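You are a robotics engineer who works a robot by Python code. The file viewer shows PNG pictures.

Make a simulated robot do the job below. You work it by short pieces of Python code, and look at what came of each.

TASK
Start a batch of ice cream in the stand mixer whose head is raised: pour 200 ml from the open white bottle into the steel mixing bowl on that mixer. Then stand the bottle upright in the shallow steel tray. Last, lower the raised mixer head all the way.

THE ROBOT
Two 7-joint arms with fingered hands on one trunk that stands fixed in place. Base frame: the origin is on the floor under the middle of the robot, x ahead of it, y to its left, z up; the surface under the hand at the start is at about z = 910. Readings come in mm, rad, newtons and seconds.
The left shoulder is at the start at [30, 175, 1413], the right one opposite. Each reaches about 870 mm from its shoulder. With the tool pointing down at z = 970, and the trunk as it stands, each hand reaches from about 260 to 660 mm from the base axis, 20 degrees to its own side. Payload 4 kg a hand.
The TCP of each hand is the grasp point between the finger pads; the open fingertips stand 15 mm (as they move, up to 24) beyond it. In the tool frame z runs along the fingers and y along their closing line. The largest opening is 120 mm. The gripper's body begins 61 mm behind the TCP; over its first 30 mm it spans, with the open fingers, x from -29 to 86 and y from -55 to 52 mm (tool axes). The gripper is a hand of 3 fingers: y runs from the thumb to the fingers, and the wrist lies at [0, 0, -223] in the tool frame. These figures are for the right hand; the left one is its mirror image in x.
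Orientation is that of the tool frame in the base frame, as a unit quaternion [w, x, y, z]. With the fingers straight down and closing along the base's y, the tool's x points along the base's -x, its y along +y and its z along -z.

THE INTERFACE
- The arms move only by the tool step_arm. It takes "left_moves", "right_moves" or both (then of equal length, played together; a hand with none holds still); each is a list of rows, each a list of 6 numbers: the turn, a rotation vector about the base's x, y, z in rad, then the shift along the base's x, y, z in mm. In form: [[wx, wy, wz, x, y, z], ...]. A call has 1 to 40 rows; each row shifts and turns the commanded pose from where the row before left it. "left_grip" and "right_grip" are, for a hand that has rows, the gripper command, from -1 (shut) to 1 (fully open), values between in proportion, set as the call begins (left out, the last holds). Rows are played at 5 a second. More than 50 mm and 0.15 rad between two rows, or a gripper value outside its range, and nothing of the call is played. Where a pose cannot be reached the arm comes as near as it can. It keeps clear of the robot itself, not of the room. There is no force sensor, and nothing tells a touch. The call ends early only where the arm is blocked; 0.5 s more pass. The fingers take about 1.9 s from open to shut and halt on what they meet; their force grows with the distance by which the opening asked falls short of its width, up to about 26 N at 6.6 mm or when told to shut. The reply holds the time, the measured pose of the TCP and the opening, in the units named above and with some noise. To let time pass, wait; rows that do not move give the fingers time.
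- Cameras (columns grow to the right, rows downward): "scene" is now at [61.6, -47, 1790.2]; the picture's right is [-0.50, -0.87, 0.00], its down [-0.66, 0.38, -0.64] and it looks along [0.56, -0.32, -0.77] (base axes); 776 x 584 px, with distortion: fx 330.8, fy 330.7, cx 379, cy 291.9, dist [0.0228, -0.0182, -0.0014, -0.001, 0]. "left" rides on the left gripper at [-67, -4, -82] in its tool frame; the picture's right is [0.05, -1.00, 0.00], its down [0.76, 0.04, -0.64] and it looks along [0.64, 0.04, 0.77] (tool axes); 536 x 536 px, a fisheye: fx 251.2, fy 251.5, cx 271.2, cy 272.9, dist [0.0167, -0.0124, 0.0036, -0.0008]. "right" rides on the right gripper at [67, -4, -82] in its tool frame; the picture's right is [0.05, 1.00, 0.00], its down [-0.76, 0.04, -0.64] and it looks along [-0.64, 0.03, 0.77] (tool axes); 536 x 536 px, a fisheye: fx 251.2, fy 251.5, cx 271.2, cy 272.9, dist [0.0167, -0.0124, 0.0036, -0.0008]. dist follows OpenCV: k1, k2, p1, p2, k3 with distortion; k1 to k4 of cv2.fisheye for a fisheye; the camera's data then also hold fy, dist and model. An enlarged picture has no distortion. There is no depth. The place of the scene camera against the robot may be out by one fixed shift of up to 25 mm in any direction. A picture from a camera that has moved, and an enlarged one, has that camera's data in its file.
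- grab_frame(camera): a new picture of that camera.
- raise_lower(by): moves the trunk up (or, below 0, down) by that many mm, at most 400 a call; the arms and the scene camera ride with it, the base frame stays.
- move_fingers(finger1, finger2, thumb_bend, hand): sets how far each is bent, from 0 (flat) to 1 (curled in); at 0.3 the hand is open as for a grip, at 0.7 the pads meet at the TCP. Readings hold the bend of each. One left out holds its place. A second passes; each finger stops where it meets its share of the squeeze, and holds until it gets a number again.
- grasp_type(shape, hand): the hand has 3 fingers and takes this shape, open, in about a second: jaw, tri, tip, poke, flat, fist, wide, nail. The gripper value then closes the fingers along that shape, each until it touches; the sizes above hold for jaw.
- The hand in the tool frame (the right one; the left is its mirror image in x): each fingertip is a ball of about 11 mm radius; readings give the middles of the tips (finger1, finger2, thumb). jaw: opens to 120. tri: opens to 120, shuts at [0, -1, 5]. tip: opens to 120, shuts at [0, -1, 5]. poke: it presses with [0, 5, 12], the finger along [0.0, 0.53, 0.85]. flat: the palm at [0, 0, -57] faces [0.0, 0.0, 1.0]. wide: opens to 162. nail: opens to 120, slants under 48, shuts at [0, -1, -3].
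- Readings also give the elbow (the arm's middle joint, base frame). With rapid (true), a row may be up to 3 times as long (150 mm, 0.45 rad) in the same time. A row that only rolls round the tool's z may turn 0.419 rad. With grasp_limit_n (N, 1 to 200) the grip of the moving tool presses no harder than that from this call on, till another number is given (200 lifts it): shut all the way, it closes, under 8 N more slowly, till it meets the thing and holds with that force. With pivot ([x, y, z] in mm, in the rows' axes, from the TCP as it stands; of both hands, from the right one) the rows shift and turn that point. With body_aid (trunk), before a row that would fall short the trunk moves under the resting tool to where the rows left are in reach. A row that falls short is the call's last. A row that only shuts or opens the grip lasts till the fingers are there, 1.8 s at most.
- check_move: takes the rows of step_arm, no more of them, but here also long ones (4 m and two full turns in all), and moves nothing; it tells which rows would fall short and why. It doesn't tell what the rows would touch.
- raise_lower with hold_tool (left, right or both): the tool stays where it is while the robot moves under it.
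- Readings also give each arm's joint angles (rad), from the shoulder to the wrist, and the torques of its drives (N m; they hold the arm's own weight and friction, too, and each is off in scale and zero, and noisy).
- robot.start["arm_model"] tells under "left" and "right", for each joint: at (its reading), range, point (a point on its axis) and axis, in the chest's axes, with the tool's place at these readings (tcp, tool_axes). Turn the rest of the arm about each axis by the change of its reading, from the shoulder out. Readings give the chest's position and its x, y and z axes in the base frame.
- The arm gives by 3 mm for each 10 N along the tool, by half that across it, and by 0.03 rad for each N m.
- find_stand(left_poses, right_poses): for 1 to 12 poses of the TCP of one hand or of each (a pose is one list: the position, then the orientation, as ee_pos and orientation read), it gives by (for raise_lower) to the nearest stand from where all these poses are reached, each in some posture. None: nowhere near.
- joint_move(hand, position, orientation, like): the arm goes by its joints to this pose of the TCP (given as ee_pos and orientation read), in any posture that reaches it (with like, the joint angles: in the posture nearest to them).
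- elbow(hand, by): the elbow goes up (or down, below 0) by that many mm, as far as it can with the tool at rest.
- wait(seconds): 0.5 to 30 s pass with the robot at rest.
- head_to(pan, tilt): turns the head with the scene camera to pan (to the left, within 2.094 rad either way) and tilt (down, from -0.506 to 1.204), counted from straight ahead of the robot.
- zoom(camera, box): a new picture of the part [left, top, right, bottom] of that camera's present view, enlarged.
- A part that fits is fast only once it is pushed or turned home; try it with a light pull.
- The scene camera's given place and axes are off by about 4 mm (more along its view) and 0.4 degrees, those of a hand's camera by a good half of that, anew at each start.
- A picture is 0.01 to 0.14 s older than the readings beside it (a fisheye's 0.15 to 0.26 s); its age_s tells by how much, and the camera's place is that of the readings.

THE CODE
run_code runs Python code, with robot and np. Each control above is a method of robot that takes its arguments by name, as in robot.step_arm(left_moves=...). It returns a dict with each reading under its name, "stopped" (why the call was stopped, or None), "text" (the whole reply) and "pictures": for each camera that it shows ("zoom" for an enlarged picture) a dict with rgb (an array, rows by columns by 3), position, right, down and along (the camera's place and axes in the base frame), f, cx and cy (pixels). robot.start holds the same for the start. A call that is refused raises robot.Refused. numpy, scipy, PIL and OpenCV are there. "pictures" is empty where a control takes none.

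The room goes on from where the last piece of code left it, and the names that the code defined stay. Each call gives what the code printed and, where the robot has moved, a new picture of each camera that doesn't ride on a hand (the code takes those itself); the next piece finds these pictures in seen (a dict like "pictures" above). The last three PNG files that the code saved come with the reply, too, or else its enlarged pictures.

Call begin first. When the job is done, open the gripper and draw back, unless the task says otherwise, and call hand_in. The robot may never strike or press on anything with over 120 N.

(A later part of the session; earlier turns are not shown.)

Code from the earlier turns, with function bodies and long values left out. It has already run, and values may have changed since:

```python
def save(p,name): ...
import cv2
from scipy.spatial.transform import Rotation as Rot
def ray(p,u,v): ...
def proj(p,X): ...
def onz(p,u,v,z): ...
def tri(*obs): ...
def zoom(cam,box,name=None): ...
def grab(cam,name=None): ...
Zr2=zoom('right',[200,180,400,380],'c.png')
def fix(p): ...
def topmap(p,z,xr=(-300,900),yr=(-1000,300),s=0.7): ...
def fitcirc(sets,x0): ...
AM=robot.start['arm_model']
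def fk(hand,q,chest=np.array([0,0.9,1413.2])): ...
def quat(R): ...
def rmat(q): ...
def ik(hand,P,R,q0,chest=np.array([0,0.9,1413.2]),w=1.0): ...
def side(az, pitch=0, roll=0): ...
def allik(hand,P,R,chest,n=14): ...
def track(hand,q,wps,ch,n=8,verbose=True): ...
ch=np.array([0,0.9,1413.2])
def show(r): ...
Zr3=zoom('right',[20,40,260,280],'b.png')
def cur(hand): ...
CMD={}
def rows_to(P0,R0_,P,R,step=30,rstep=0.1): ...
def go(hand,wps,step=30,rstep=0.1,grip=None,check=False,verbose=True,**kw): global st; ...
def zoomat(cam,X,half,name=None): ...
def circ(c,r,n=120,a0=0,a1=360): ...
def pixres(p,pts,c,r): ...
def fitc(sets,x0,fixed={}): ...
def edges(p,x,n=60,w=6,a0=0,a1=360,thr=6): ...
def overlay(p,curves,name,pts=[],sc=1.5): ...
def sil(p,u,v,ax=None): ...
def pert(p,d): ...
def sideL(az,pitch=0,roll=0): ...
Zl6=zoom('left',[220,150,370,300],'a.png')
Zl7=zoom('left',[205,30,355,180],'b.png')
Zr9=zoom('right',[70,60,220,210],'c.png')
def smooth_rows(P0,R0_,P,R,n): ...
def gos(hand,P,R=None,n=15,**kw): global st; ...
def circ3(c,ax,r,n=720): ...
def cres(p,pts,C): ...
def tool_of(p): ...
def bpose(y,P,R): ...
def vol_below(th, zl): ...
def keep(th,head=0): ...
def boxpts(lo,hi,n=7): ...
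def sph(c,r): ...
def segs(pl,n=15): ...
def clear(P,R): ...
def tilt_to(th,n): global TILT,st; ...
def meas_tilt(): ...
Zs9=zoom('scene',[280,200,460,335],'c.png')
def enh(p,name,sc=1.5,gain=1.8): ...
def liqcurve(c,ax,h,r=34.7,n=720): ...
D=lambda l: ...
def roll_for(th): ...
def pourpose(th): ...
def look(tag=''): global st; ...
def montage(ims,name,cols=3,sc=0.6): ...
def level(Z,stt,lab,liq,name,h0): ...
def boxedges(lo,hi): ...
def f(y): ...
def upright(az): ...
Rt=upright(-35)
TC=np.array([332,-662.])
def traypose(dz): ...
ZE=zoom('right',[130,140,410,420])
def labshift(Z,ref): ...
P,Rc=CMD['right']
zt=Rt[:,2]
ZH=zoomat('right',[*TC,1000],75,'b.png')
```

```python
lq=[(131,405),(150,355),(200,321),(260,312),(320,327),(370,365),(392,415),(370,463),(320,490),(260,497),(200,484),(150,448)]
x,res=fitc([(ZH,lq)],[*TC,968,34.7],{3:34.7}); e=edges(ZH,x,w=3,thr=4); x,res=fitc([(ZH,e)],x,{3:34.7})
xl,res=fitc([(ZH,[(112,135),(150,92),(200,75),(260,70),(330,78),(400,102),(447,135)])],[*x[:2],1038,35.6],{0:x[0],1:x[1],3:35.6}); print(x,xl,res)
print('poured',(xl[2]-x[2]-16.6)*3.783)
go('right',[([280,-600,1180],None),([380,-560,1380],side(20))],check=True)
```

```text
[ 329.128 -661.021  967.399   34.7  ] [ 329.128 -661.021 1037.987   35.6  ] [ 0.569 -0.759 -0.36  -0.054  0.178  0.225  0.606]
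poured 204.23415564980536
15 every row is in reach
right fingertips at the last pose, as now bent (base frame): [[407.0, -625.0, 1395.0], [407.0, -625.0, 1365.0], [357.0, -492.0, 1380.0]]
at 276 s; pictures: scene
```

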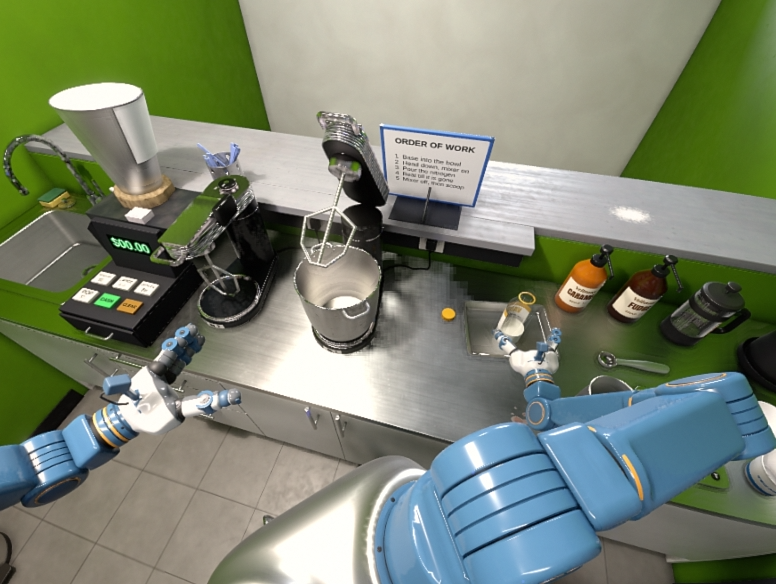

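```python
go('right',[([262,-600,1190],None),([400,-560,1340],side(25,-10))])
st=robot.wait(seconds=0.7)
RI=grab('right','a.png')
ZI=zoomat('right',[690,-330,1360],95,'b.png')
Zm2=zoom('scene',[140,160,280,300],'c.png')
```

```text
right [ 399.2 -559.8 1338.8] err [-0.8  0.2 -1.2] [ 0.    -0.001  0.003] w 118.8 q [1.625, 0.846, 0.614, 1.484, -1.967, -1.388, 2.224] elb [37.5, -496.9, 1510.5] t 279.4
at 280 s; pictures: scene, a.png, b.png, c.png
```

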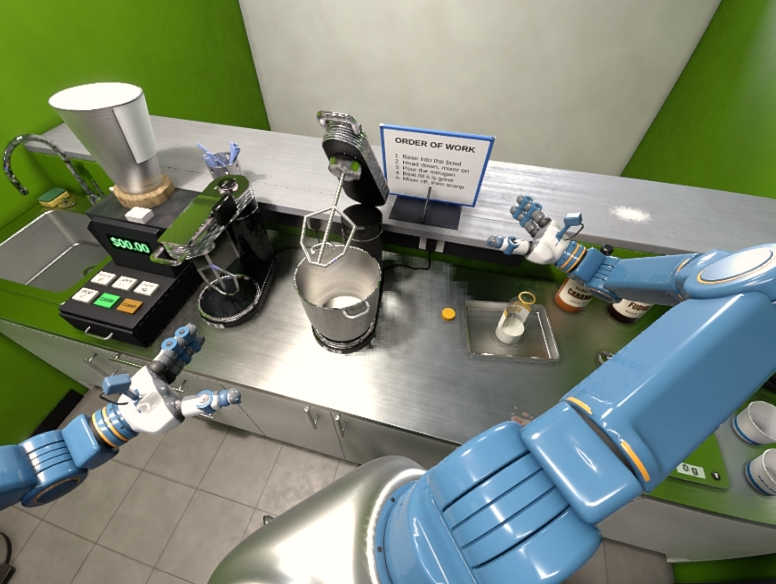

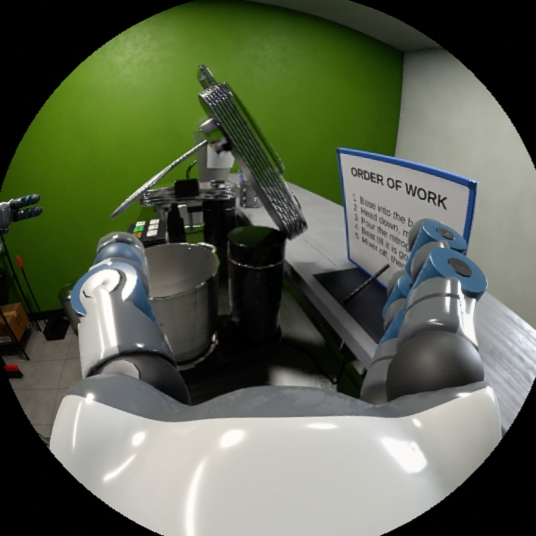

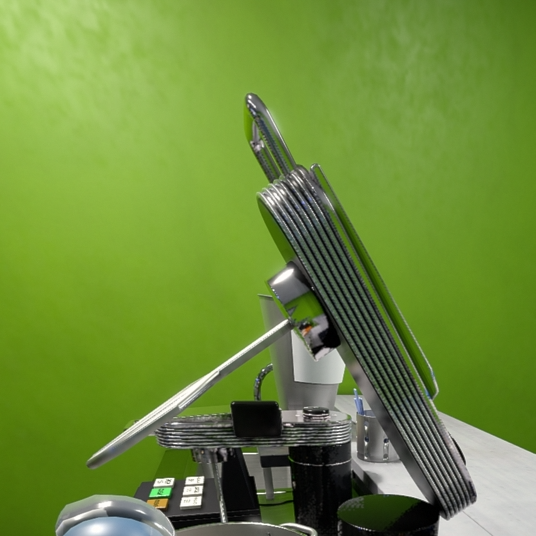

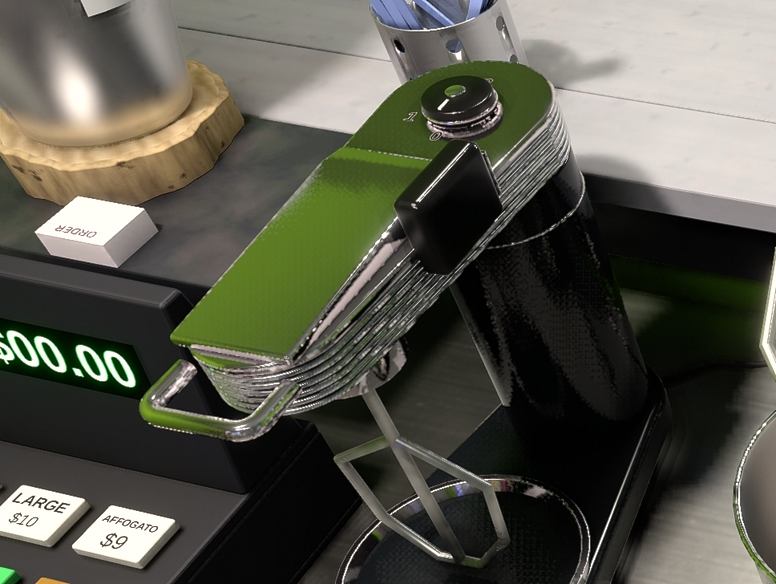

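```python
ZI2=zoomat('right',[655,-298,1490],35,'a.png')
ZI3=zoomat('right',[760,-415,1225],40,'b.png')
go('left',[([520,30,1400],sideL(-60,-5))],check=True)
```

```text
6 every row is in reach
left fingertips at the last pose, as now bent (base frame): [[583.0, 63.0, 1416.0], [585.0, 60.0, 1386.0], [459.0, -8.0, 1401.0]]
at 280 s; pictures: scene, a.png, b.png
```

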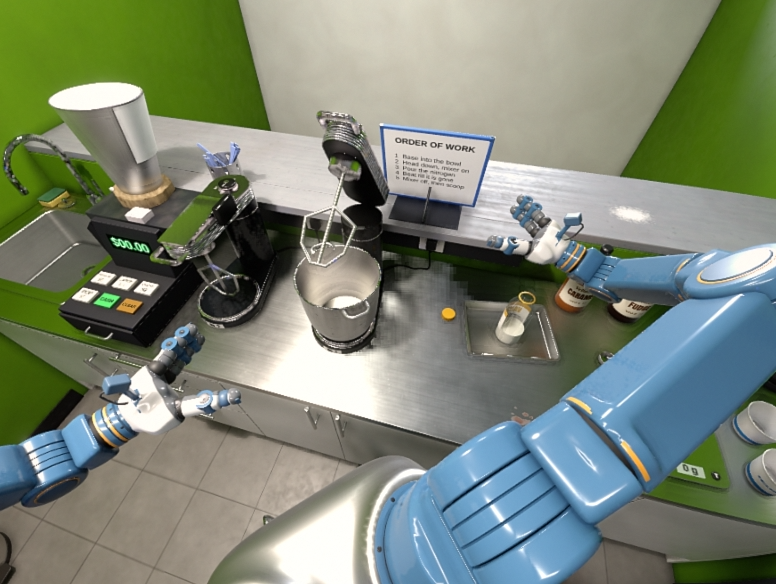

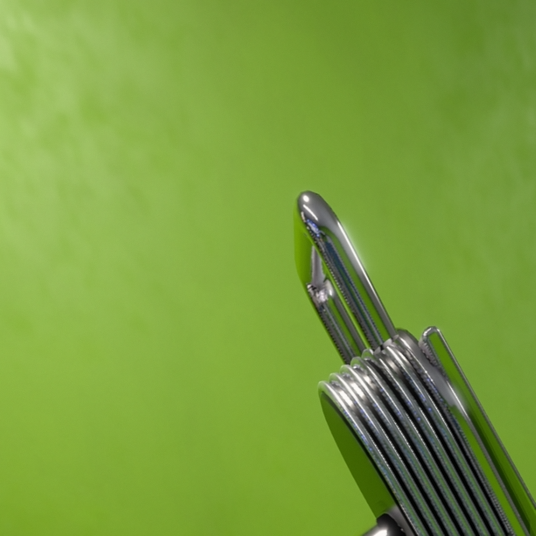

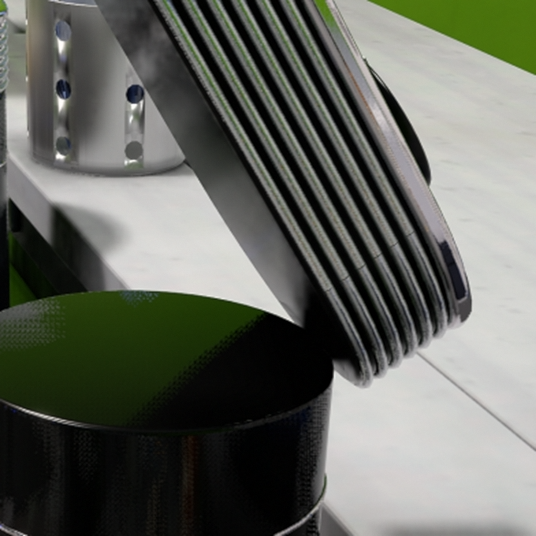

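```python
go('left',[([600,0,1410],sideL(-70,-5))])
st=robot.wait(seconds=0.7)
LJ=grab('left','a.png')
ZJ=zoomat('left',[700,-340,1370],70,'b.png')
ZJ2=zoomat('left',[655,-298,1490],35,'c.png')
```

```text
left [ 599.7    0.8 1409.1] err [-0.3  0.8 -0.9] [0.004 0.003 0.   ] w 119.9 q [0.41, 0.89, 0.482, 1.609, -1.784, -0.932, 2.206] elb [291.2, 326.2, 1557.8] t 282.4
at 283 s; pictures: scene, a.png, b.png, c.png
```

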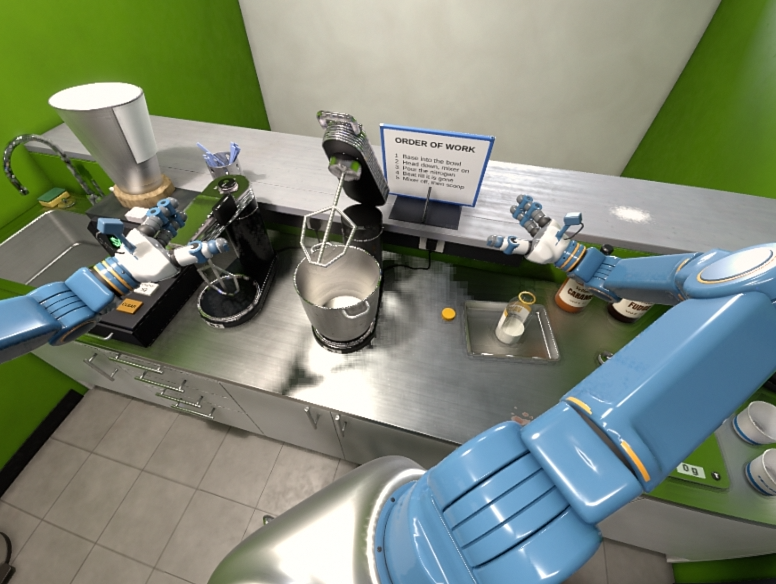

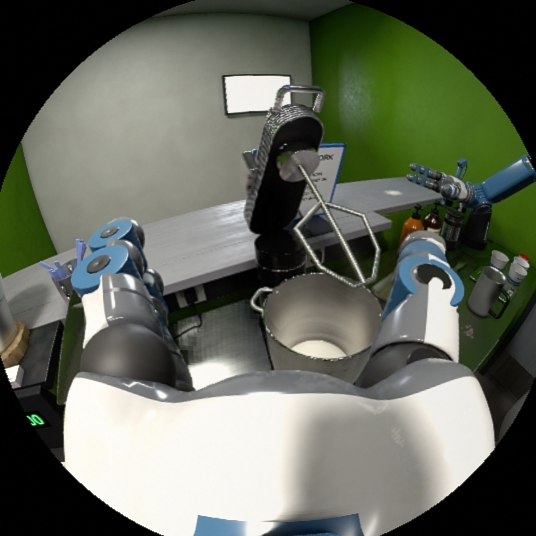

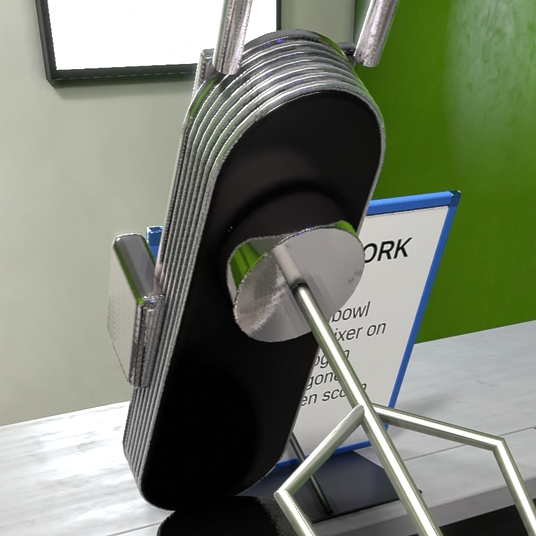

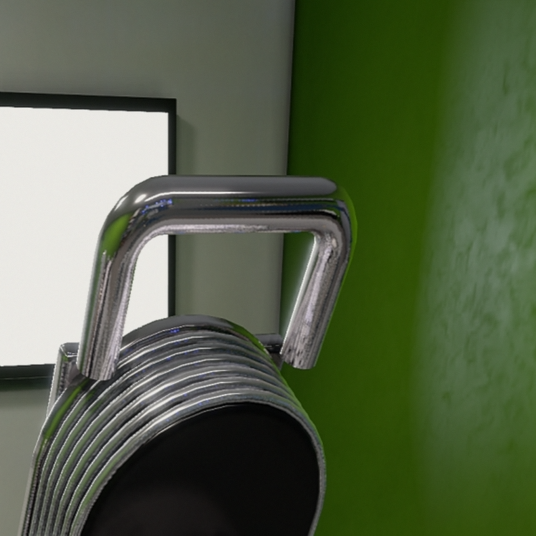

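```python
hl=tri((ZJ2,135,208),(Zl7,205,110),(ZI2,309,275)); hr=tri((ZJ2,333,205),(Zl7,290,111),(ZI2,312,207)); print(hl,hr)
print('leg ends',tri((ZJ2,97,372),(ZI2,354,364)),tri((ZJ2,300,362),(Zl7,285,186),(ZI2,390,346)))
print('shaft top',tri((ZJ,297,288),(ZI,291,324),(Zl7,250,328)))
print('beater tip',tri((ZI,92,462),(Zl7,288,516),(LJ,365,285)))
print('beater neck',tri((ZJ,366,408),(ZI,222,370),(Zl7,264,393)))
col,res=fitc([(ZI3,[(0,310),(60,295),(130,291),(220,301),(290,322),(330,355),(325,392),(270,420),(180,430),(80,423),(0,400)]),(Zl6,[(114,98),(140,82),(225,73),(150,112),(200,114)]),(fix(Zs9),[(262,60),(290,20),(350,8),(420,30),(441,65),(410,108),(350,118),(290,102)])],[730,-384,1205,57]);print(col,res.round(1))
```

```text
(array([ 680.5, -281.5, 1512.7]), [1.3, 1.4, 0.5]) (array([ 635.3, -325.2, 1512.8]), [2.0, 1.9, 1.5])
leg ends (array([ 695.3, -288.9, 1483.1]), [4.4, 4.4]) (array([ 648. , -343.8, 1478.7]), [0.4, 1.1, 1.1])
shaft top (array([ 669.9, -315.2, 1388. ]), [1.7, 2.2, 2.2])
beater tip (array([ 547.6, -183.7, 1272.7]), [4.8, 2.6, 2.8])
beater neck (array([ 625.3, -270. , 1346.1]), [0.6, 1.2, 0.8])
[ 731.878 -385.488 1203.116   58.728] [ 1.2  0.6 -0.3 -1.5 -0.2  0.5  3.2  1.9 -1.8 -2.6 -1.9  0.1 -1.6  0.4 -4.8 -3.2  0.3 -1.9 -6.9 -9.8 -0.8  8.7  6.1  3.8]
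at 283 s; pictures: none, as the robot has not moved
```

```python
U=np.array([0.68,-0.733,0]); U/=np.linalg.norm(U); V=np.array([-U[1],U[0],0]); C0=np.array([731.5,-385,0])
def onmid(p,u,v,lat=0):
    o,d=ray(p,u,v); t=(lat-(o-C0)@V)/(d@V); P=o+t*d; return np.array([(P-C0)@U,P[2]]).round(1)
print('rear bottom',onmid(ZI3,362,387,-10),onmid(ZI3,362,387,0),'rear top',onmid(ZI3,470,315,-10))
print('underside far edge',onmid(ZI3,100,0,48),onmid(ZI3,290,315,48),'near edge',onmid(ZI3,155,0,-48),onmid(ZI3,325,300,-48))
print('underside far edge',onmid(ZI3,100,0,45),onmid(ZI3,290,315,45),'near edge',onmid(ZI3,155,0,-45),onmid(ZI3,325,300,-45))
print('nose bottom',onmid(ZI2,320,385,-10),'nose top',onmid(ZI2,400,332,-10),'cover',onmid(ZI2,430,328,-40))
print('shaft',onmid(ZI,291,324),onmid(ZI,92,462),'bar',onmid(ZI2,312,207,-31))
# mixer 2, lowered, as a template
print('m2 handle',tri((fix(Zm2),195,425),(Zr9,135,240)),tri((fix(Zm2),195,425),(Zr3,120,354)))
print('m2 knob',tri((fix(Zm2),455,92),(ZI,316,408),(Zr2,326,433)))
Zs_=zoom('scene',[290,95,410,235],'a.png')
```

```text
rear bottom [  71.3 1190.5] [  75.9 1186. ] rear top [ 107.1 1212.9]
underside far edge [  -3.2 1300.4] [  67.2 1194.3] near edge [ -13.4 1317.5] [  39.7 1235.6]
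underside far edge [  -4.  1300.9] [  66.  1195.4] near edge [ -12.6 1316.9] [  40.9 1234.5]
nose bottom [-112.5 1469.9] nose top [ -80.4 1489.6] cover [ -72.9 1485.3]
shaft [ -93.9 1385.9] [-275.7 1269.6] bar [-110.3 1513.6]
m2 handle (array([ 779.7,  112.9, 1226.2]), [3.9, 3.9]) (array([ 778.9,  108.5, 1235.9]), [11.6, 11.6])
m2 knob (array([1002. ,  -92.1, 1249.5]), [0.2, 2.7, 2.4])
at 283 s; pictures: a.png
```

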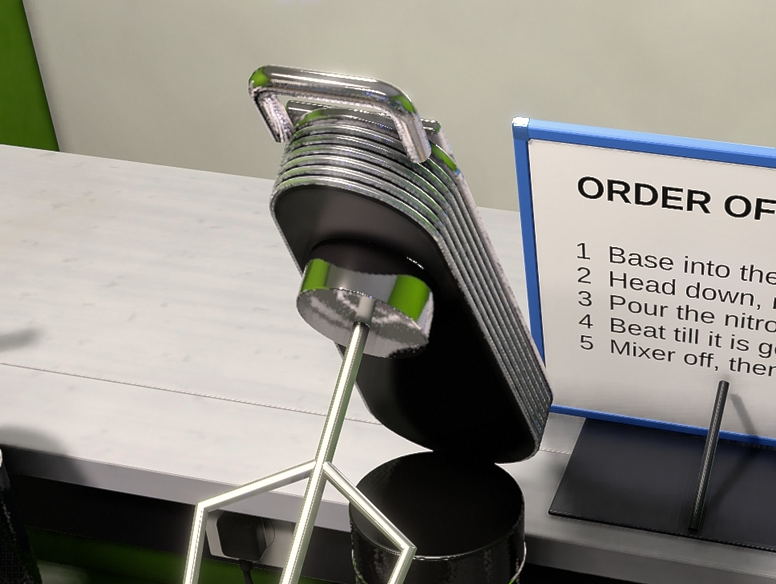

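```python
HINGE=np.array([54,1193.]); BAR0=np.array([-110,1513.]); RAD=np.linalg.norm(BAR0-HINGE); A0=np.degrees(np.arctan2(BAR0[1]-HINGE[1],HINGE[0]-BAR0[0])); print(RAD,A0)
def barpos(a,dr=0,dn=0):
    t=np.radians(A0-a); s_=HINGE[0]-(RAD+dr)*np.cos(t)+dn*np.sin(t); z=HINGE[1]+(RAD+dr)*np.sin(t)+dn*np.cos(t)
    return C0+U*s_+V*1.5+np.array([0,0,z])
def hR(p,fingers_up=True,yaw=0):
    t=np.radians(p); z=U*np.cos(t)-np.array([0,0,np.sin(t)]); y=U*np.sin(t)+np.array([0,0,np.cos(t)])
    if not fingers_up: y=-y
    R=np.stack([np.cross(y,z),y,z],1)
    return R
for hand in('right','left'):
  for cz in (1413,1478):
    for fu in (True,False):
      for p0,p1 in ((50,20),(35,5)):
        chz=np.array([0,.9,cz]); sols=allik(hand,barpos(0),hR(p0,fu),chz,8); best=[]
        for q in sols:
            q0=q.copy(); em=0; mg=9
            for a in np.linspace(0,58,12):
                q,e=ik(hand,barpos(a),hR(p0+(p1-p0)*a/58,fu),q,chz,w=2); em=max(em,e)
                rg=np.array(AM[hand]['range']); mg=min(mg,np.minimum(q-rg[:,0],rg[:,1]-q).min())
            if em<2: best.append((round(mg,2),q0.round(2),q.round(2),fk(hand,q0,chz)[2][3].round(),fk(hand,q,chz)[2][3].round()))
        best.sort(key=lambda b:-b[0])
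        print(hand,cz,fu,p0,p1,len(sols),best[:1])
```

```text
359.57752988750565 62.86486037792313
right 1413 True 50 20 6 [(np.float64(0.53), array([-0.07,  0.64,  0.11,  1.  ,  2.12, -1.21, -2.02]), array([-0.39,  1.04, -0.08,  2.  ,  1.24, -1.39, -0.31]), array([ 255., -239., 1652.]), array([ 313., -115., 1581.]))]
right 1413 True 35 5 6 [(np.float64(0.02), array([ 0.31,  0.67,  0.79,  1.3 ,  1.41, -1.35, -1.67]), array([-0.01,  1.25,  0.31,  1.93,  0.88, -1.99, -0.41]), array([ 253., -299., 1629.]), array([ 356., -186., 1488.]))]
right 1413 False 50 20 4 [(np.float64(0.18), array([-0.06,  0.64,  0.14,  1.  ,  2.1 , -1.22,  1.12]), array([-0.37,  1.04, -0.05,  2.  ,  1.23, -1.41,  2.82]), array([ 256., -241., 1651.]), array([ 315., -119., 1580.]))]
right 1413 False 35 5 5 [(np.float64(0.53), array([-0.32,  0.57, -0.26,  1.3 , -1.2 ,  0.95, -1.71]), array([-0.6 ,  1.25, -0.32,  1.93, -1.84,  1.45, -0.14]), array([ 230., -210., 1679.]), array([ 306.,  -35., 1542.]))]
right 1478 True 50 20 7 [(np.float64(0.16), array([ 0.12,  0.66,  0.37,  1.2 , -1.26,  1.17,  1.32]), array([-0.16,  1.22,  0.11,  1.91, -2.06,  1.57,  2.84]), array([ 260., -272., 1700.]), array([ 350., -148., 1573.]))]
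right 1478 True 35 5 1 [(np.float64(0.09), array([ 0.2 ,  0.64,  0.5 ,  1.44, -1.68,  1.18,  1.66]), array([-0.06,  1.4 ,  0.18,  1.81, -2.25,  1.92,  2.84]), array([ 253., -286., 1701.]), array([ 363., -156., 1509.]))]
right 1478 False 50 20 6 [(np.float64(0.56), array([-0.05,  0.64,  0.07,  1.2 , -1.08,  1.06, -1.87]), array([-0.38,  1.22, -0.12,  1.91, -1.94,  1.37, -0.21]), array([ 256., -246., 1714.]), array([ 334.,  -93., 1593.]))]
right 1478 False 35 5 5 [(np.float64(0.34), array([-0.1 ,  0.6 ,  0.02,  1.44, -1.47,  0.98, -1.48]), array([-0.35,  1.39, -0.11,  1.81, -1.99,  1.66, -0.15]), array([ 245., -240., 1726.]), array([ 345.,  -80., 1540.]))]
left 1413 True 50 20 0 []
left 1413 True 35 5 0 []
left 1413 False 50 20 0 []
left 1413 False 35 5 0 []
left 1478 True 50 20 0 []
left 1478 True 35 5 7 [(np.float64(0.57), array([-0.57,  1.23,  0.25,  0.61, -0.41,  0.6 , -0.12]), array([-0.32,  1.38, -0.09,  1.81, -0.48, -1.32, -0.19]), array([ 298.,   29., 1614.]), array([ 347.,   89., 1538.]))]
left 1478 False 50 20 0 []
left 1478 False 35 5 6 [(np.float64(0.39), array([-0.89,  1.35, -1.  ,  0.61, -1.97, -0.73, -0.65]), array([-0.95,  1.67, -0.74,  1.81, -0.04, -1.52, -2.61]), array([ 260.,  -29., 1609.]), array([ 241.,  -82., 1509.]))]
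at 283 s; pictures: none, as the robot has not moved
```

```python
go('left',[([640,120,1440],sideL(-72,-5))])
go('right',[([330,-480,1480],side(10,15))],check=True)
qg,e=ik('right',barpos(0),hR(50),np.array([0.2,0.64,0.4,1.0,2.0,-1.21,-2.0]),ch); print(qg,e)
Ppre=np.array([420,-190,1600.])
qp,e=ik('right',Ppre,hR(50),qg,ch); print(qp,e,fk('right',qp,ch)[2])
q=qg.copy()
for a in np.linspace(0,58,7):
    q,e=ik('right',barpos(a),hR(50-35*a/58),q,ch,w=2); print(a.round(),barpos(a).round(),q.round(2),fk('right',q,ch)[2][3].round(),round(e,1))
```

```text
left [ 642.4  120.3 1440. ] err [2.4 0.3 0. ] [-0.002  0.003  0.003] w 119.9 q [0.456, 0.904, 0.351, 1.237, -1.981, -1.234, 2.564] elb [286.9, 342.6, 1548.2] t 284.6
6 every row is in reach
right fingertips at the last pose, as now bent (base frame): [[349.0, -548.0, 1493.0], [341.0, -550.0, 1464.0], [318.0, -410.0, 1478.0]]
[ 0.067  0.659  0.391  1.002  1.937 -1.299 -1.98 ] 0.0009373157971922833
[-0.09   0.049  0.545  1.729  2.141 -1.528 -1.642] 0.0058431029884074785 [[  29.7   -119.2   1263.1  ]
 [  29.715 -174.07  1413.411]
 [  34.577 -207.853 1507.247]
 [  74.842 -266.122 1732.065]
 [ 158.422 -214.139 1767.743]
 [ 322.687  -85.103 1770.522]
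 [ 353.226 -118.128 1716.887]]
0.0 [ 658. -303. 1513.] [ 0.07  0.66  0.39  1.    1.94 -1.3  -1.98] [ 260. -259. 1641.] 0.0
10.0 [ 623. -266. 1481.] [ 0.04  0.53  0.36  1.41  1.79 -1.2  -1.64] [ 228. -262. 1668.] 0.0
19.0 [ 592. -232. 1441.] [-0.01  0.51  0.34  1.69  1.61 -1.2  -1.31] [ 221. -254. 1676.] 0.0
29.0 [ 566. -205. 1393.] [-0.07  0.56  0.31  1.89  1.44 -1.28 -1.01] [ 235. -240. 1669.] 0.0
39.0 [ 546. -183. 1340.] [-0.13  0.69  0.27  2.    1.29 -1.4  -0.74] [ 266. -217. 1646.] 0.0
48.0 [ 533. -168. 1283.] [-0.17  0.88  0.21  2.04  1.18 -1.53 -0.51] [ 304. -186. 1605.] 0.0
58.0 [ 526. -161. 1223.] [-0.19  1.1   0.14  1.98  1.1  -1.65 -0.35] [ 336. -154. 1548.] 0.0
at 285 s; pictures: scene
```

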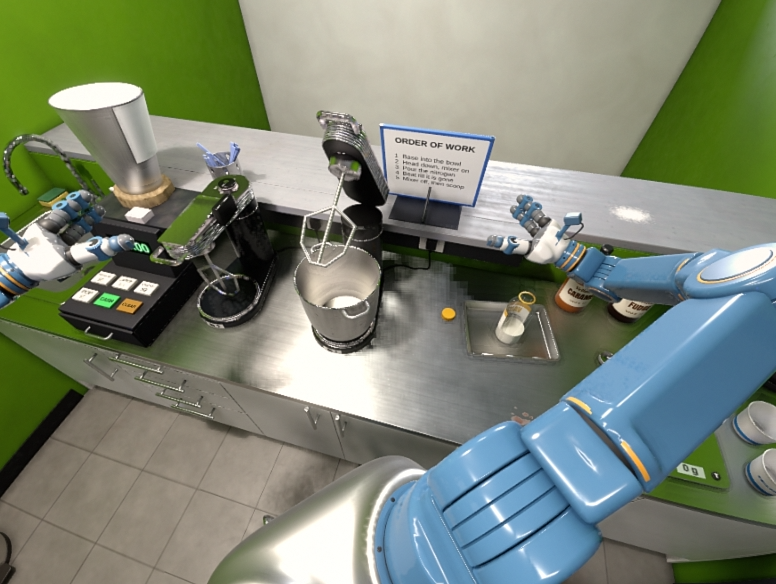

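```python
qc=np.array(st['right_joint angles'])
for qi in ([0.9,0.05,0.5,1.73,2.14,-1.53,-1.64],[1.1,0.2,0.5,1.73,2.14,-1.53,-1.64],[0.9,0.3,0.5,1.9,2.14,-1.53,-1.64]):
    P,R,pts=fk('right',np.array(qi),ch); print(P.round(),R[:,2].round(2),pts[3].round(),pts[5].round())
q1,e=ik('right',np.array([300,-500,1480.]),side(0,15),qc,ch); print(q1,e)
qi=np.array([1.0,0.2,0.5,1.8,2.14,-1.53,-1.64])
for s_ in np.linspace(0,1,9): print(fk('right',q1+(qi-q1)*s_,ch)[0].round())
```

```text
[ 271. -527. 1476.] [-0.39 -0.5  -0.77] [  73. -313. 1715.] [ 357. -416. 1649.]
[ 215. -565. 1398.] [-0.56 -0.33 -0.76] [  89. -358. 1687.] [ 340. -492. 1567.]
[ 258. -483. 1341.] [-0.56 -0.36 -0.75] [ 123. -364. 1672.] [ 382. -404. 1508.]
[ 1.771 -0.185  0.358  2.208 -1.632 -1.276  2.363] 0.007543156351774497
[ 300. -500. 1480.]
[ 332. -554. 1564.]
[ 326. -609. 1633.]
[ 291. -659. 1669.]
[ 246. -695. 1660.]
[ 209. -708. 1610.]
[ 193. -687. 1533.]
[ 205. -628. 1452.]
[ 240. -532. 1391.]
at 285 s; pictures: none, as the robot has not moved
```

```python
go('right',[([300,-500,1480],side(0,15))],grip=0.2)
qi=np.array([0.9,0.05,0.5,1.73,2.14,-1.53,-1.64]); P,R,_=fk('right',qi,ch); R=Rot.from_matrix(R).as_matrix()
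try:
    st=robot.joint_move(hand='right',position=P.tolist(),orientation=quat(R),like=qi.tolist()); show(st); CMD['right']=(P,R)
    st=robot.joint_move(hand='right',position=[440,-210,1590],orientation=quat(hR(50)),like=qp.tolist()); show(st); CMD['right']=(np.array([440,-210,1590.]),hR(50))
except robot.Refused as e: print('refused',e)
RK=grab('right','a.png'); LK=grab('left','b.png')
```

```text
right [ 297.6 -501.3 1480.3] err [-2.4 -1.3  0.3] [-0.002 -0.001  0.003] w 72.5 q [1.894, -0.19, 0.452, 2.213, -1.627, -1.311, 2.347] elb [55.6, -268.7, 1738.4] t 287.1
stopped None t 293.3
left [642.3, 120.5, 1440.3] [0.597, 0.394, 0.548, -0.434] w 119.9 q [0.473, 0.908, 0.379, 1.241, -2.0, -1.22, 2.567] elb [290.4, 346.2, 1544.4]
right [270.9, -528.9, 1476.0] [0.278, 0.941, -0.054, -0.187] w 72.5 q [1.04, 0.049, 0.641, 1.747, 2.133, -1.52, -1.627] elb [71.1, -316.6, 1719.1]
chest [0.3, 0.0, 1418.1]
stopped None t 295.8
left [642.4, 120.6, 1440.2] [0.597, 0.394, 0.548, -0.433] w 119.9 q [0.473, 0.909, 0.379, 1.241, -2.0, -1.22, 2.566] elb [290.4, 346.2, 1544.4]
right [439.9, -210.7, 1589.8] [0.32, 0.875, 0.343, 0.124] w 72.5 q [0.07, 0.072, 0.637, 1.735, 2.11, -1.468, -1.66] elb [83.0, -271.2, 1734.2]
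chest [1.0, 0.9, 1418.3]
at 296 s; pictures: scene, a.png, b.png
```

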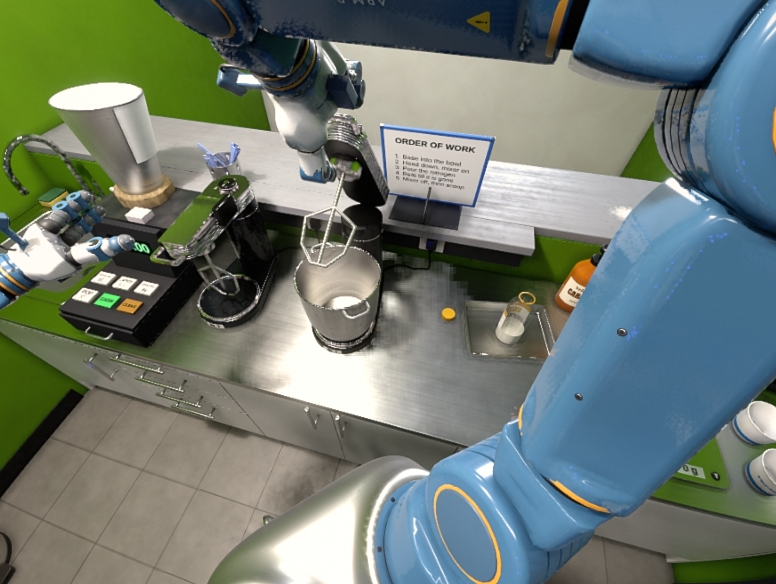

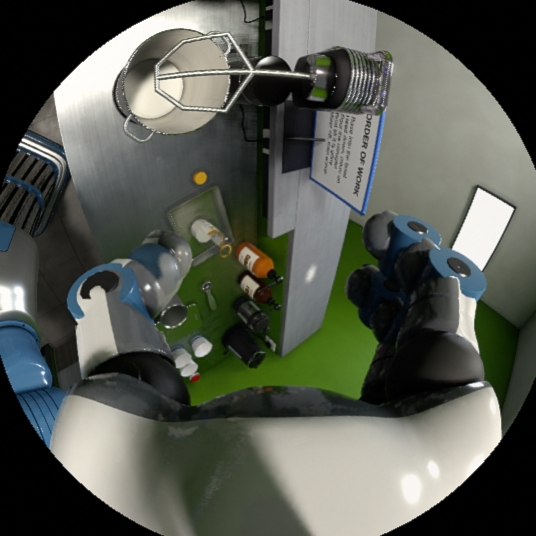

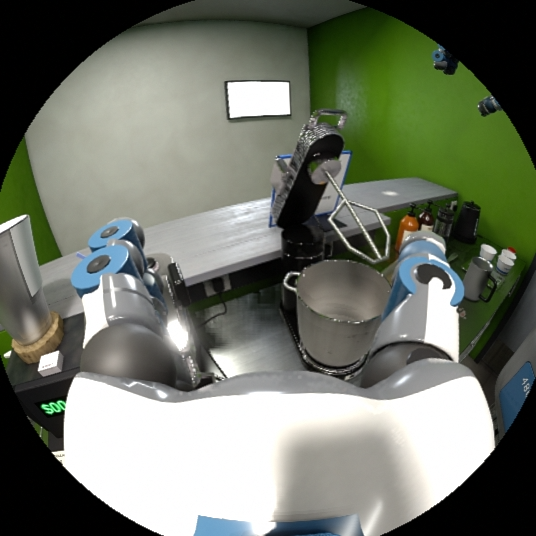

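```python
Rg=hR(50); zg=Rg[:,2]
def pitch_at(a): return 50-35*a/57
W=[(barpos(0)-zg*60,Rg),(barpos(0),Rg)]+[(barpos(a),hR(pitch_at(a))) for a in np.linspace(0,60,13)[1:]]
go('right',W,step=48,rstep=.14,check=True)
go('right',W[:1],step=25)
st=robot.wait(seconds=0.7)
RL_=grab('right','a.png'); ZL=zoomat('right',barpos(0),70,'b.png'); ZlL=zoomat('left',barpos(0)+[0,0,20],38,'c.png')
```

```text
19 every row is in reach
right fingertips at the last pose, as now bent (base frame): [[547.0, -161.0, 1256.0], [525.0, -182.0, 1255.0], [520.0, -154.0, 1164.0]]
right [ 631.2 -275.9 1558.5] err [-0.4 -0.8 -0.5] [-0.004  0.002 -0.002] w 72.5 q [0.058, 0.604, 0.522, 1.03, 1.881, -1.435, -1.953] elb [244.4, -255.0, 1660.1] t 298.2
at 299 s; pictures: scene, a.png, b.png, c.png
```

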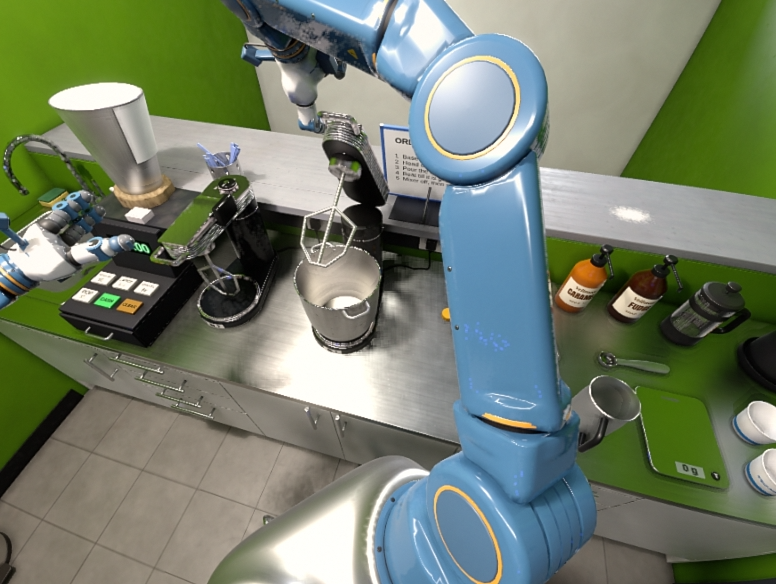

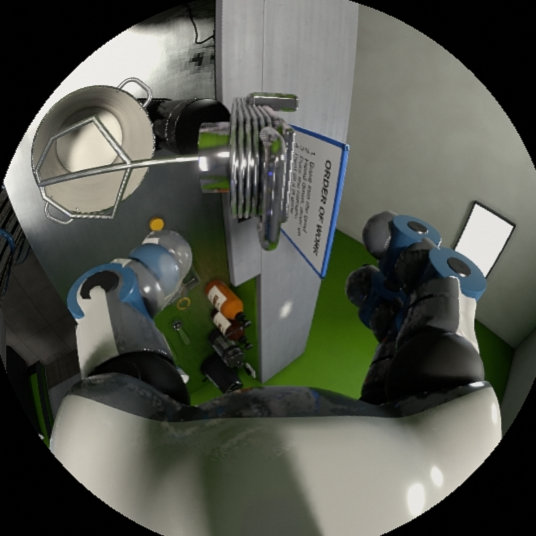

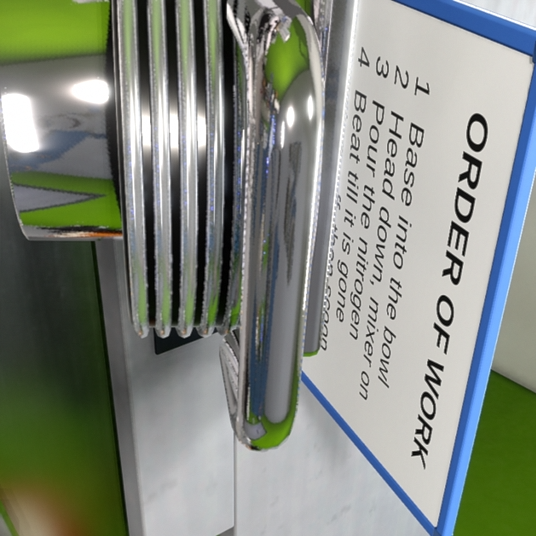

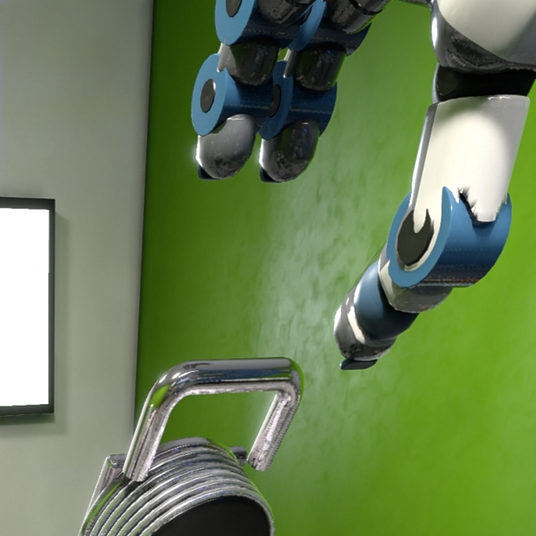

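```python
bar=np.linspace(barpos(0)-V*31,barpos(0)+V*31,30)
p,Rm=cur('right'); tips=np.array(st['right_fingertips'])@Rm.T+p
print('tips pred',proj(ZlL,tips),'bar pred',proj(ZlL,bar[[0,-1]]),ZlL['f'])
print('bar in right',proj(ZL,bar[[0,-1]]), proj(RL_,bar[[0,-1]]))
overlay(ZlL,[bar]+[sph(t,11) for t in tips],'a.png'); overlay(RL_,[bar]+[sph(t,11) for t in tips],'b.png')
```

```text
tips pred [[226.153 144.679]
 [291.748 149.971]
 [370.558 321.325]] bar pred [[292.381 376.015]
 [174.793 381.114]] 914.5
bar in right [[261.122 439.517]
 [280.753 110.143]] [[268.951 247.714]
 [274.545 157.823]]
at 299 s; pictures: a.png, b.png
```

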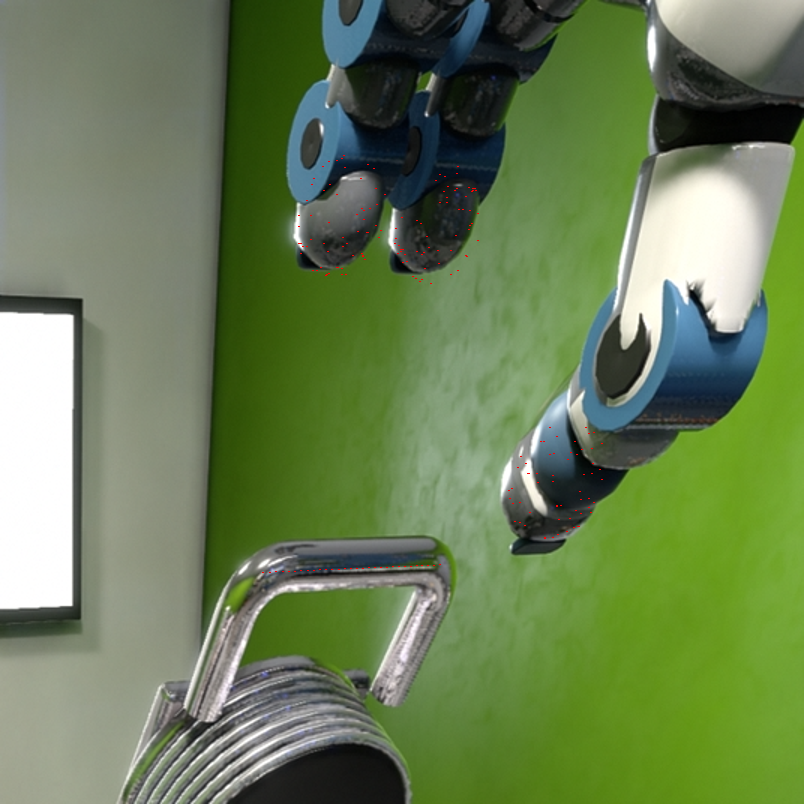

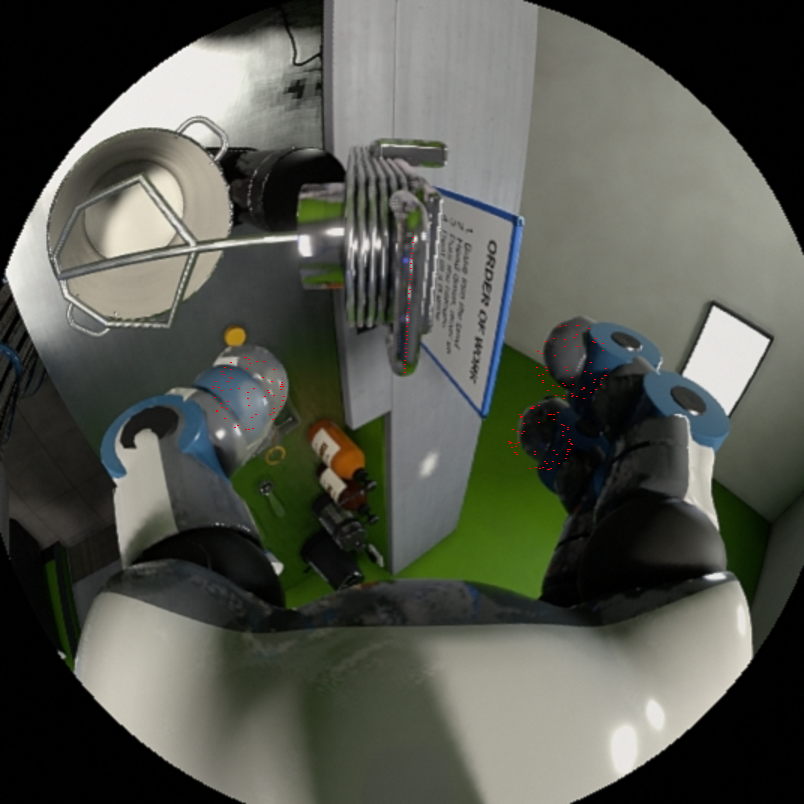

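```python
go('right',[(barpos(0)-zg*20,Rg)],step=15,grip=-0.2)
go('right',[(barpos(0)-zg*1,Rg)],step=8)
st=robot.wait(seconds=0.5); tq0=np.array(st['right_joint torques']); print(tq0)
RM=grab('right','a.png')
st=robot.step_arm(right_moves=[[0]*6]*8,right_grip=-1,grasp_limit_n=22); print(st['right_gripper_width'],st['right_fingertips'],st['right_joint torques'],st['right_ee_pos'])
RN=grab('right','b.png'); ZlN=zoomat('left',barpos(0)+[0,0,10],38,'c.png')
```

```text
right [ 649.7 -295.  1527.4] err [ 0.7 -1.1 -0.9] [-0.004  0.002 -0.002] w 48.9 q [0.103, 0.649, 0.508, 1.026, 1.868, -1.365, -1.951] elb [256.3, -265.8, 1647.4] t 300.0
right [ 658.2 -303.5 1514.1] err [ 0.8 -0.6  0.3] [-0.004  0.002 -0.002] w 48.3 q [0.122, 0.674, 0.503, 1.019, 1.861, -1.333, -1.953] elb [265.5, -266.6, 1641.1] t 301.2
[ -3.18 -11.5    3.34  -5.86  -0.56   0.23   0.11]
6.3 [[15.0, 12.2, 5.6], [-14.8, 12.4, 6.2], [-0.3, -15.0, 2.6]] [-4.59, -14.09, 4.92, -8.59, -1.35, 0.66, 0.07] [659.9, -304.4, 1511.5]
at 305 s; pictures: scene, a.png, b.png, c.png
```

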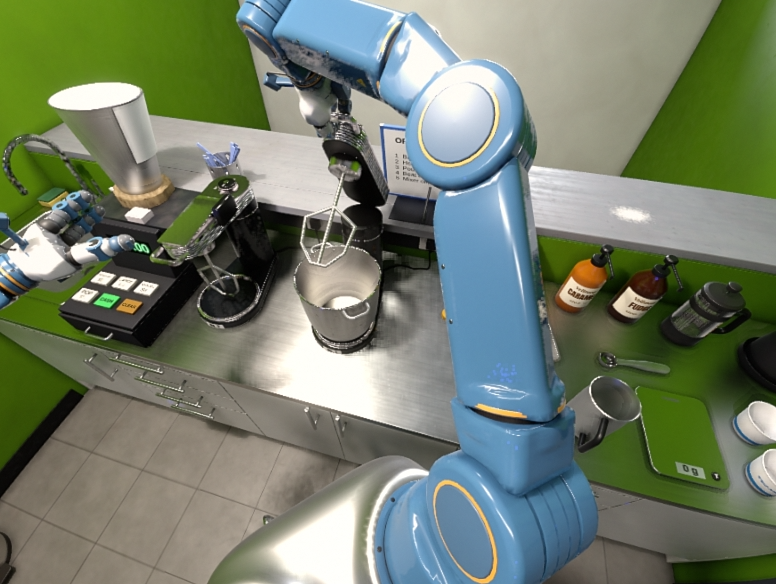

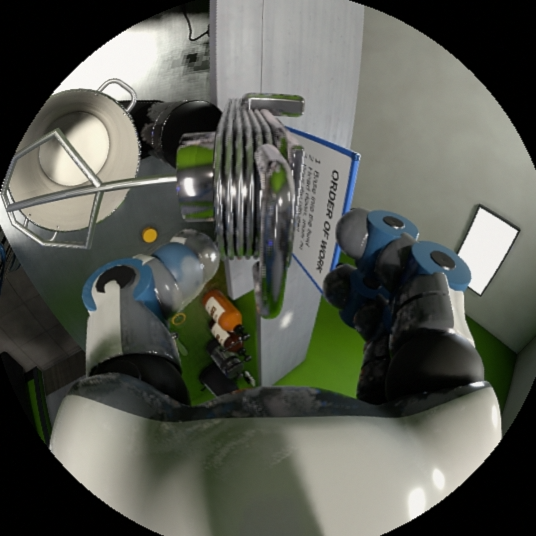

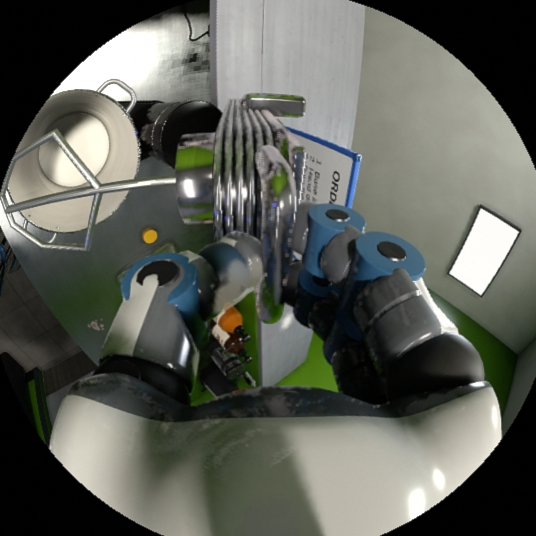

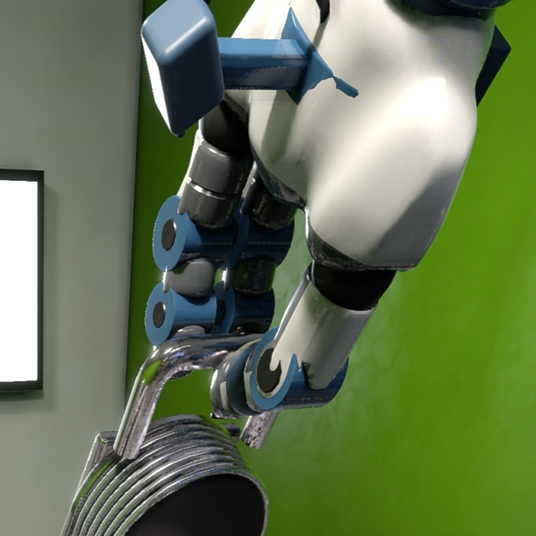

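```python
ANG=0; DR=-2
def arc_to(a1,da=1.5,report=True):
    global ANG,st
    n=max(1,int(np.ceil(abs(a1-ANG)/da))); W=[(barpos(a,DR),hR(pitch_at(a))) for a in np.linspace(ANG,a1,n+1)[1:]]
    go('right',W,step=40,verbose=False); ANG=a1
    st=robot.wait(seconds=0.5)
    p,Rm=cur('right'); e=p-CMD['right'][0]; t=np.radians(A0-a1)
    rad=-U*np.cos(t)+np.array([0,0,np.sin(t)]); nn=U*np.sin(t)+np.array([0,0,np.cos(t)])
    print('a',a1,'err rad/n/lat',round(e@rad,1),round(e@nn,1),round(e@V,1),'rot',Rot.from_matrix(Rm@CMD['right'][1].T).as_rotvec().round(3),'w',st['right_gripper_width'],'tips',np.array(st['right_fingertips'])[:,1],'tq',st['right_joint torques'])
    return e@rad,e@nn
arc_to(1,1); arc_to(2.5,.75); arc_to(4,.75)
ZlO=zoomat('left',[660,-300,1380],75,'a.png'); RO=grab('right','b.png')
```

```text
a 1 err rad/n/lat -1.9 3.3 1.2 rot [-0.    -0.004 -0.002] w 6.4 tips [ 13.6  12.8 -14.5] tq [-4.23, -11.23, 4.86, -5.47, -0.22, 0.09, 0.06]
a 2.5 err rad/n/lat -1.2 2.3 0.8 rot [ 0.004 -0.003 -0.002] w 6.5 tips [ 13.6  12.4 -14.5] tq [-4.1, -11.83, 4.85, -6.3, -0.44, -0.02, 0.06]
a 4 err rad/n/lat -0.7 2.0 0.4 rot [0.001 0.004 0.002] w 6.2 tips [ 12.   12.4 -14.5] tq [-3.83, -11.45, 4.66, -6.7, -0.69, 0.05, 0.08]
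at 309 s; pictures: scene, a.png, b.png
```

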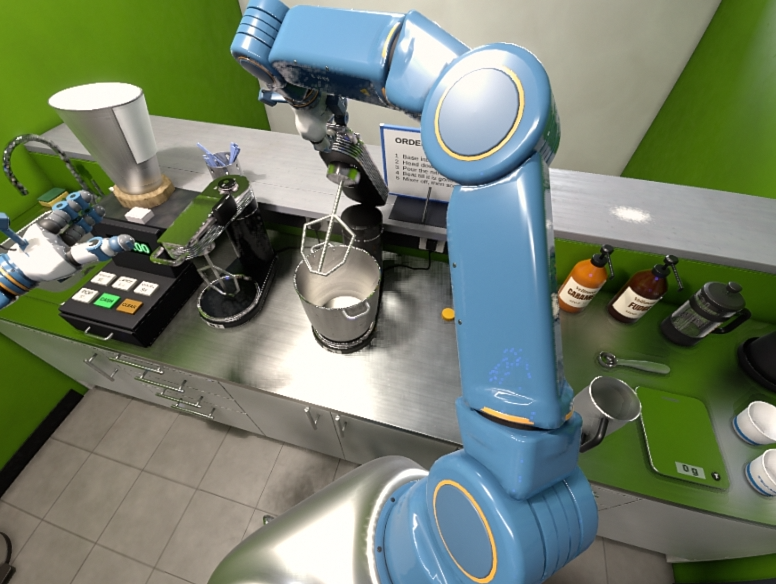

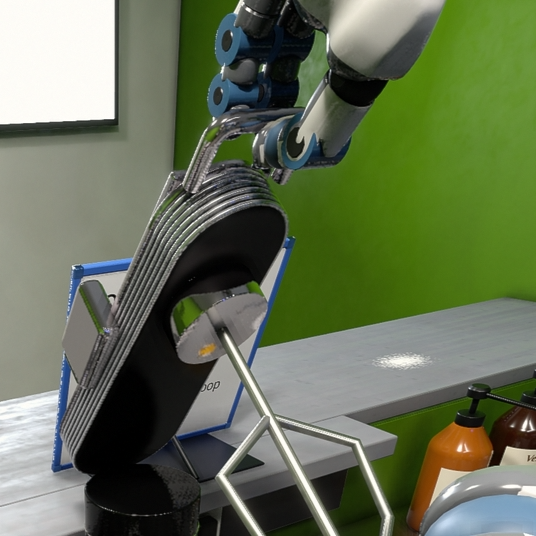

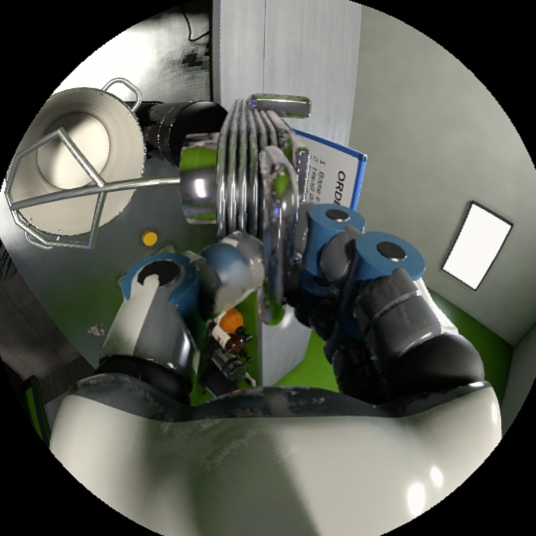

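```python
for a in (9,14,19,24,29):
    er,en=arc_to(a,1.25)
    if abs(er+1)>1.5: DR+=0.7*(er+1)
    if abs(en)>7 or st['right_gripper_width']<2: print('halt'); break
print(DR)
ZlO=zoomat('left',[620,-260,1280],80,'a.png'); RO=grab('right','b.png')
```

```text
a 9 err rad/n/lat -6.8 0.0 0.2 rot [-0.001  0.003  0.001] w 5.2 tips [  5.8   6.1 -15.8] tq [-5.01, -16.35, 7.06, -11.99, -2.61, 0.17, 0.15]
a 14 err rad/n/lat -5.0 -0.4 0.5 rot [-0.     0.002 -0.001] w 4.9 tips [  5.    5.  -10.8] tq [-4.87, -14.0, 6.87, -10.72, -2.01, -0.44, 0.1]
a 19 err rad/n/lat -4.3 0.2 0.4 rot [-0.     0.006 -0.003] w 5.2 tips [  4.2   4.2 -10.8] tq [-4.58, -13.89, 6.41, -9.97, -2.17, -0.69, 0.11]
a 24 err rad/n/lat -2.7 -0.4 1.2 rot [-0.001  0.002 -0.   ] w 5.2 tips [ 2.9  3.4 -9.3] tq [-3.79, -12.64, 5.04, -9.33, -2.01, -1.21, 0.13]
a 29 err rad/n/lat -1.6 -0.1 1.1 rot [-0.001 -0.     0.003] w 4.4 tips [ 4.   1.5 -9.3] tq [-2.9, -13.13, 3.75, -8.94, -1.8, -2.01, 0.1]
-12.41436622937921
at 317 s; pictures: scene, a.png, b.png
```

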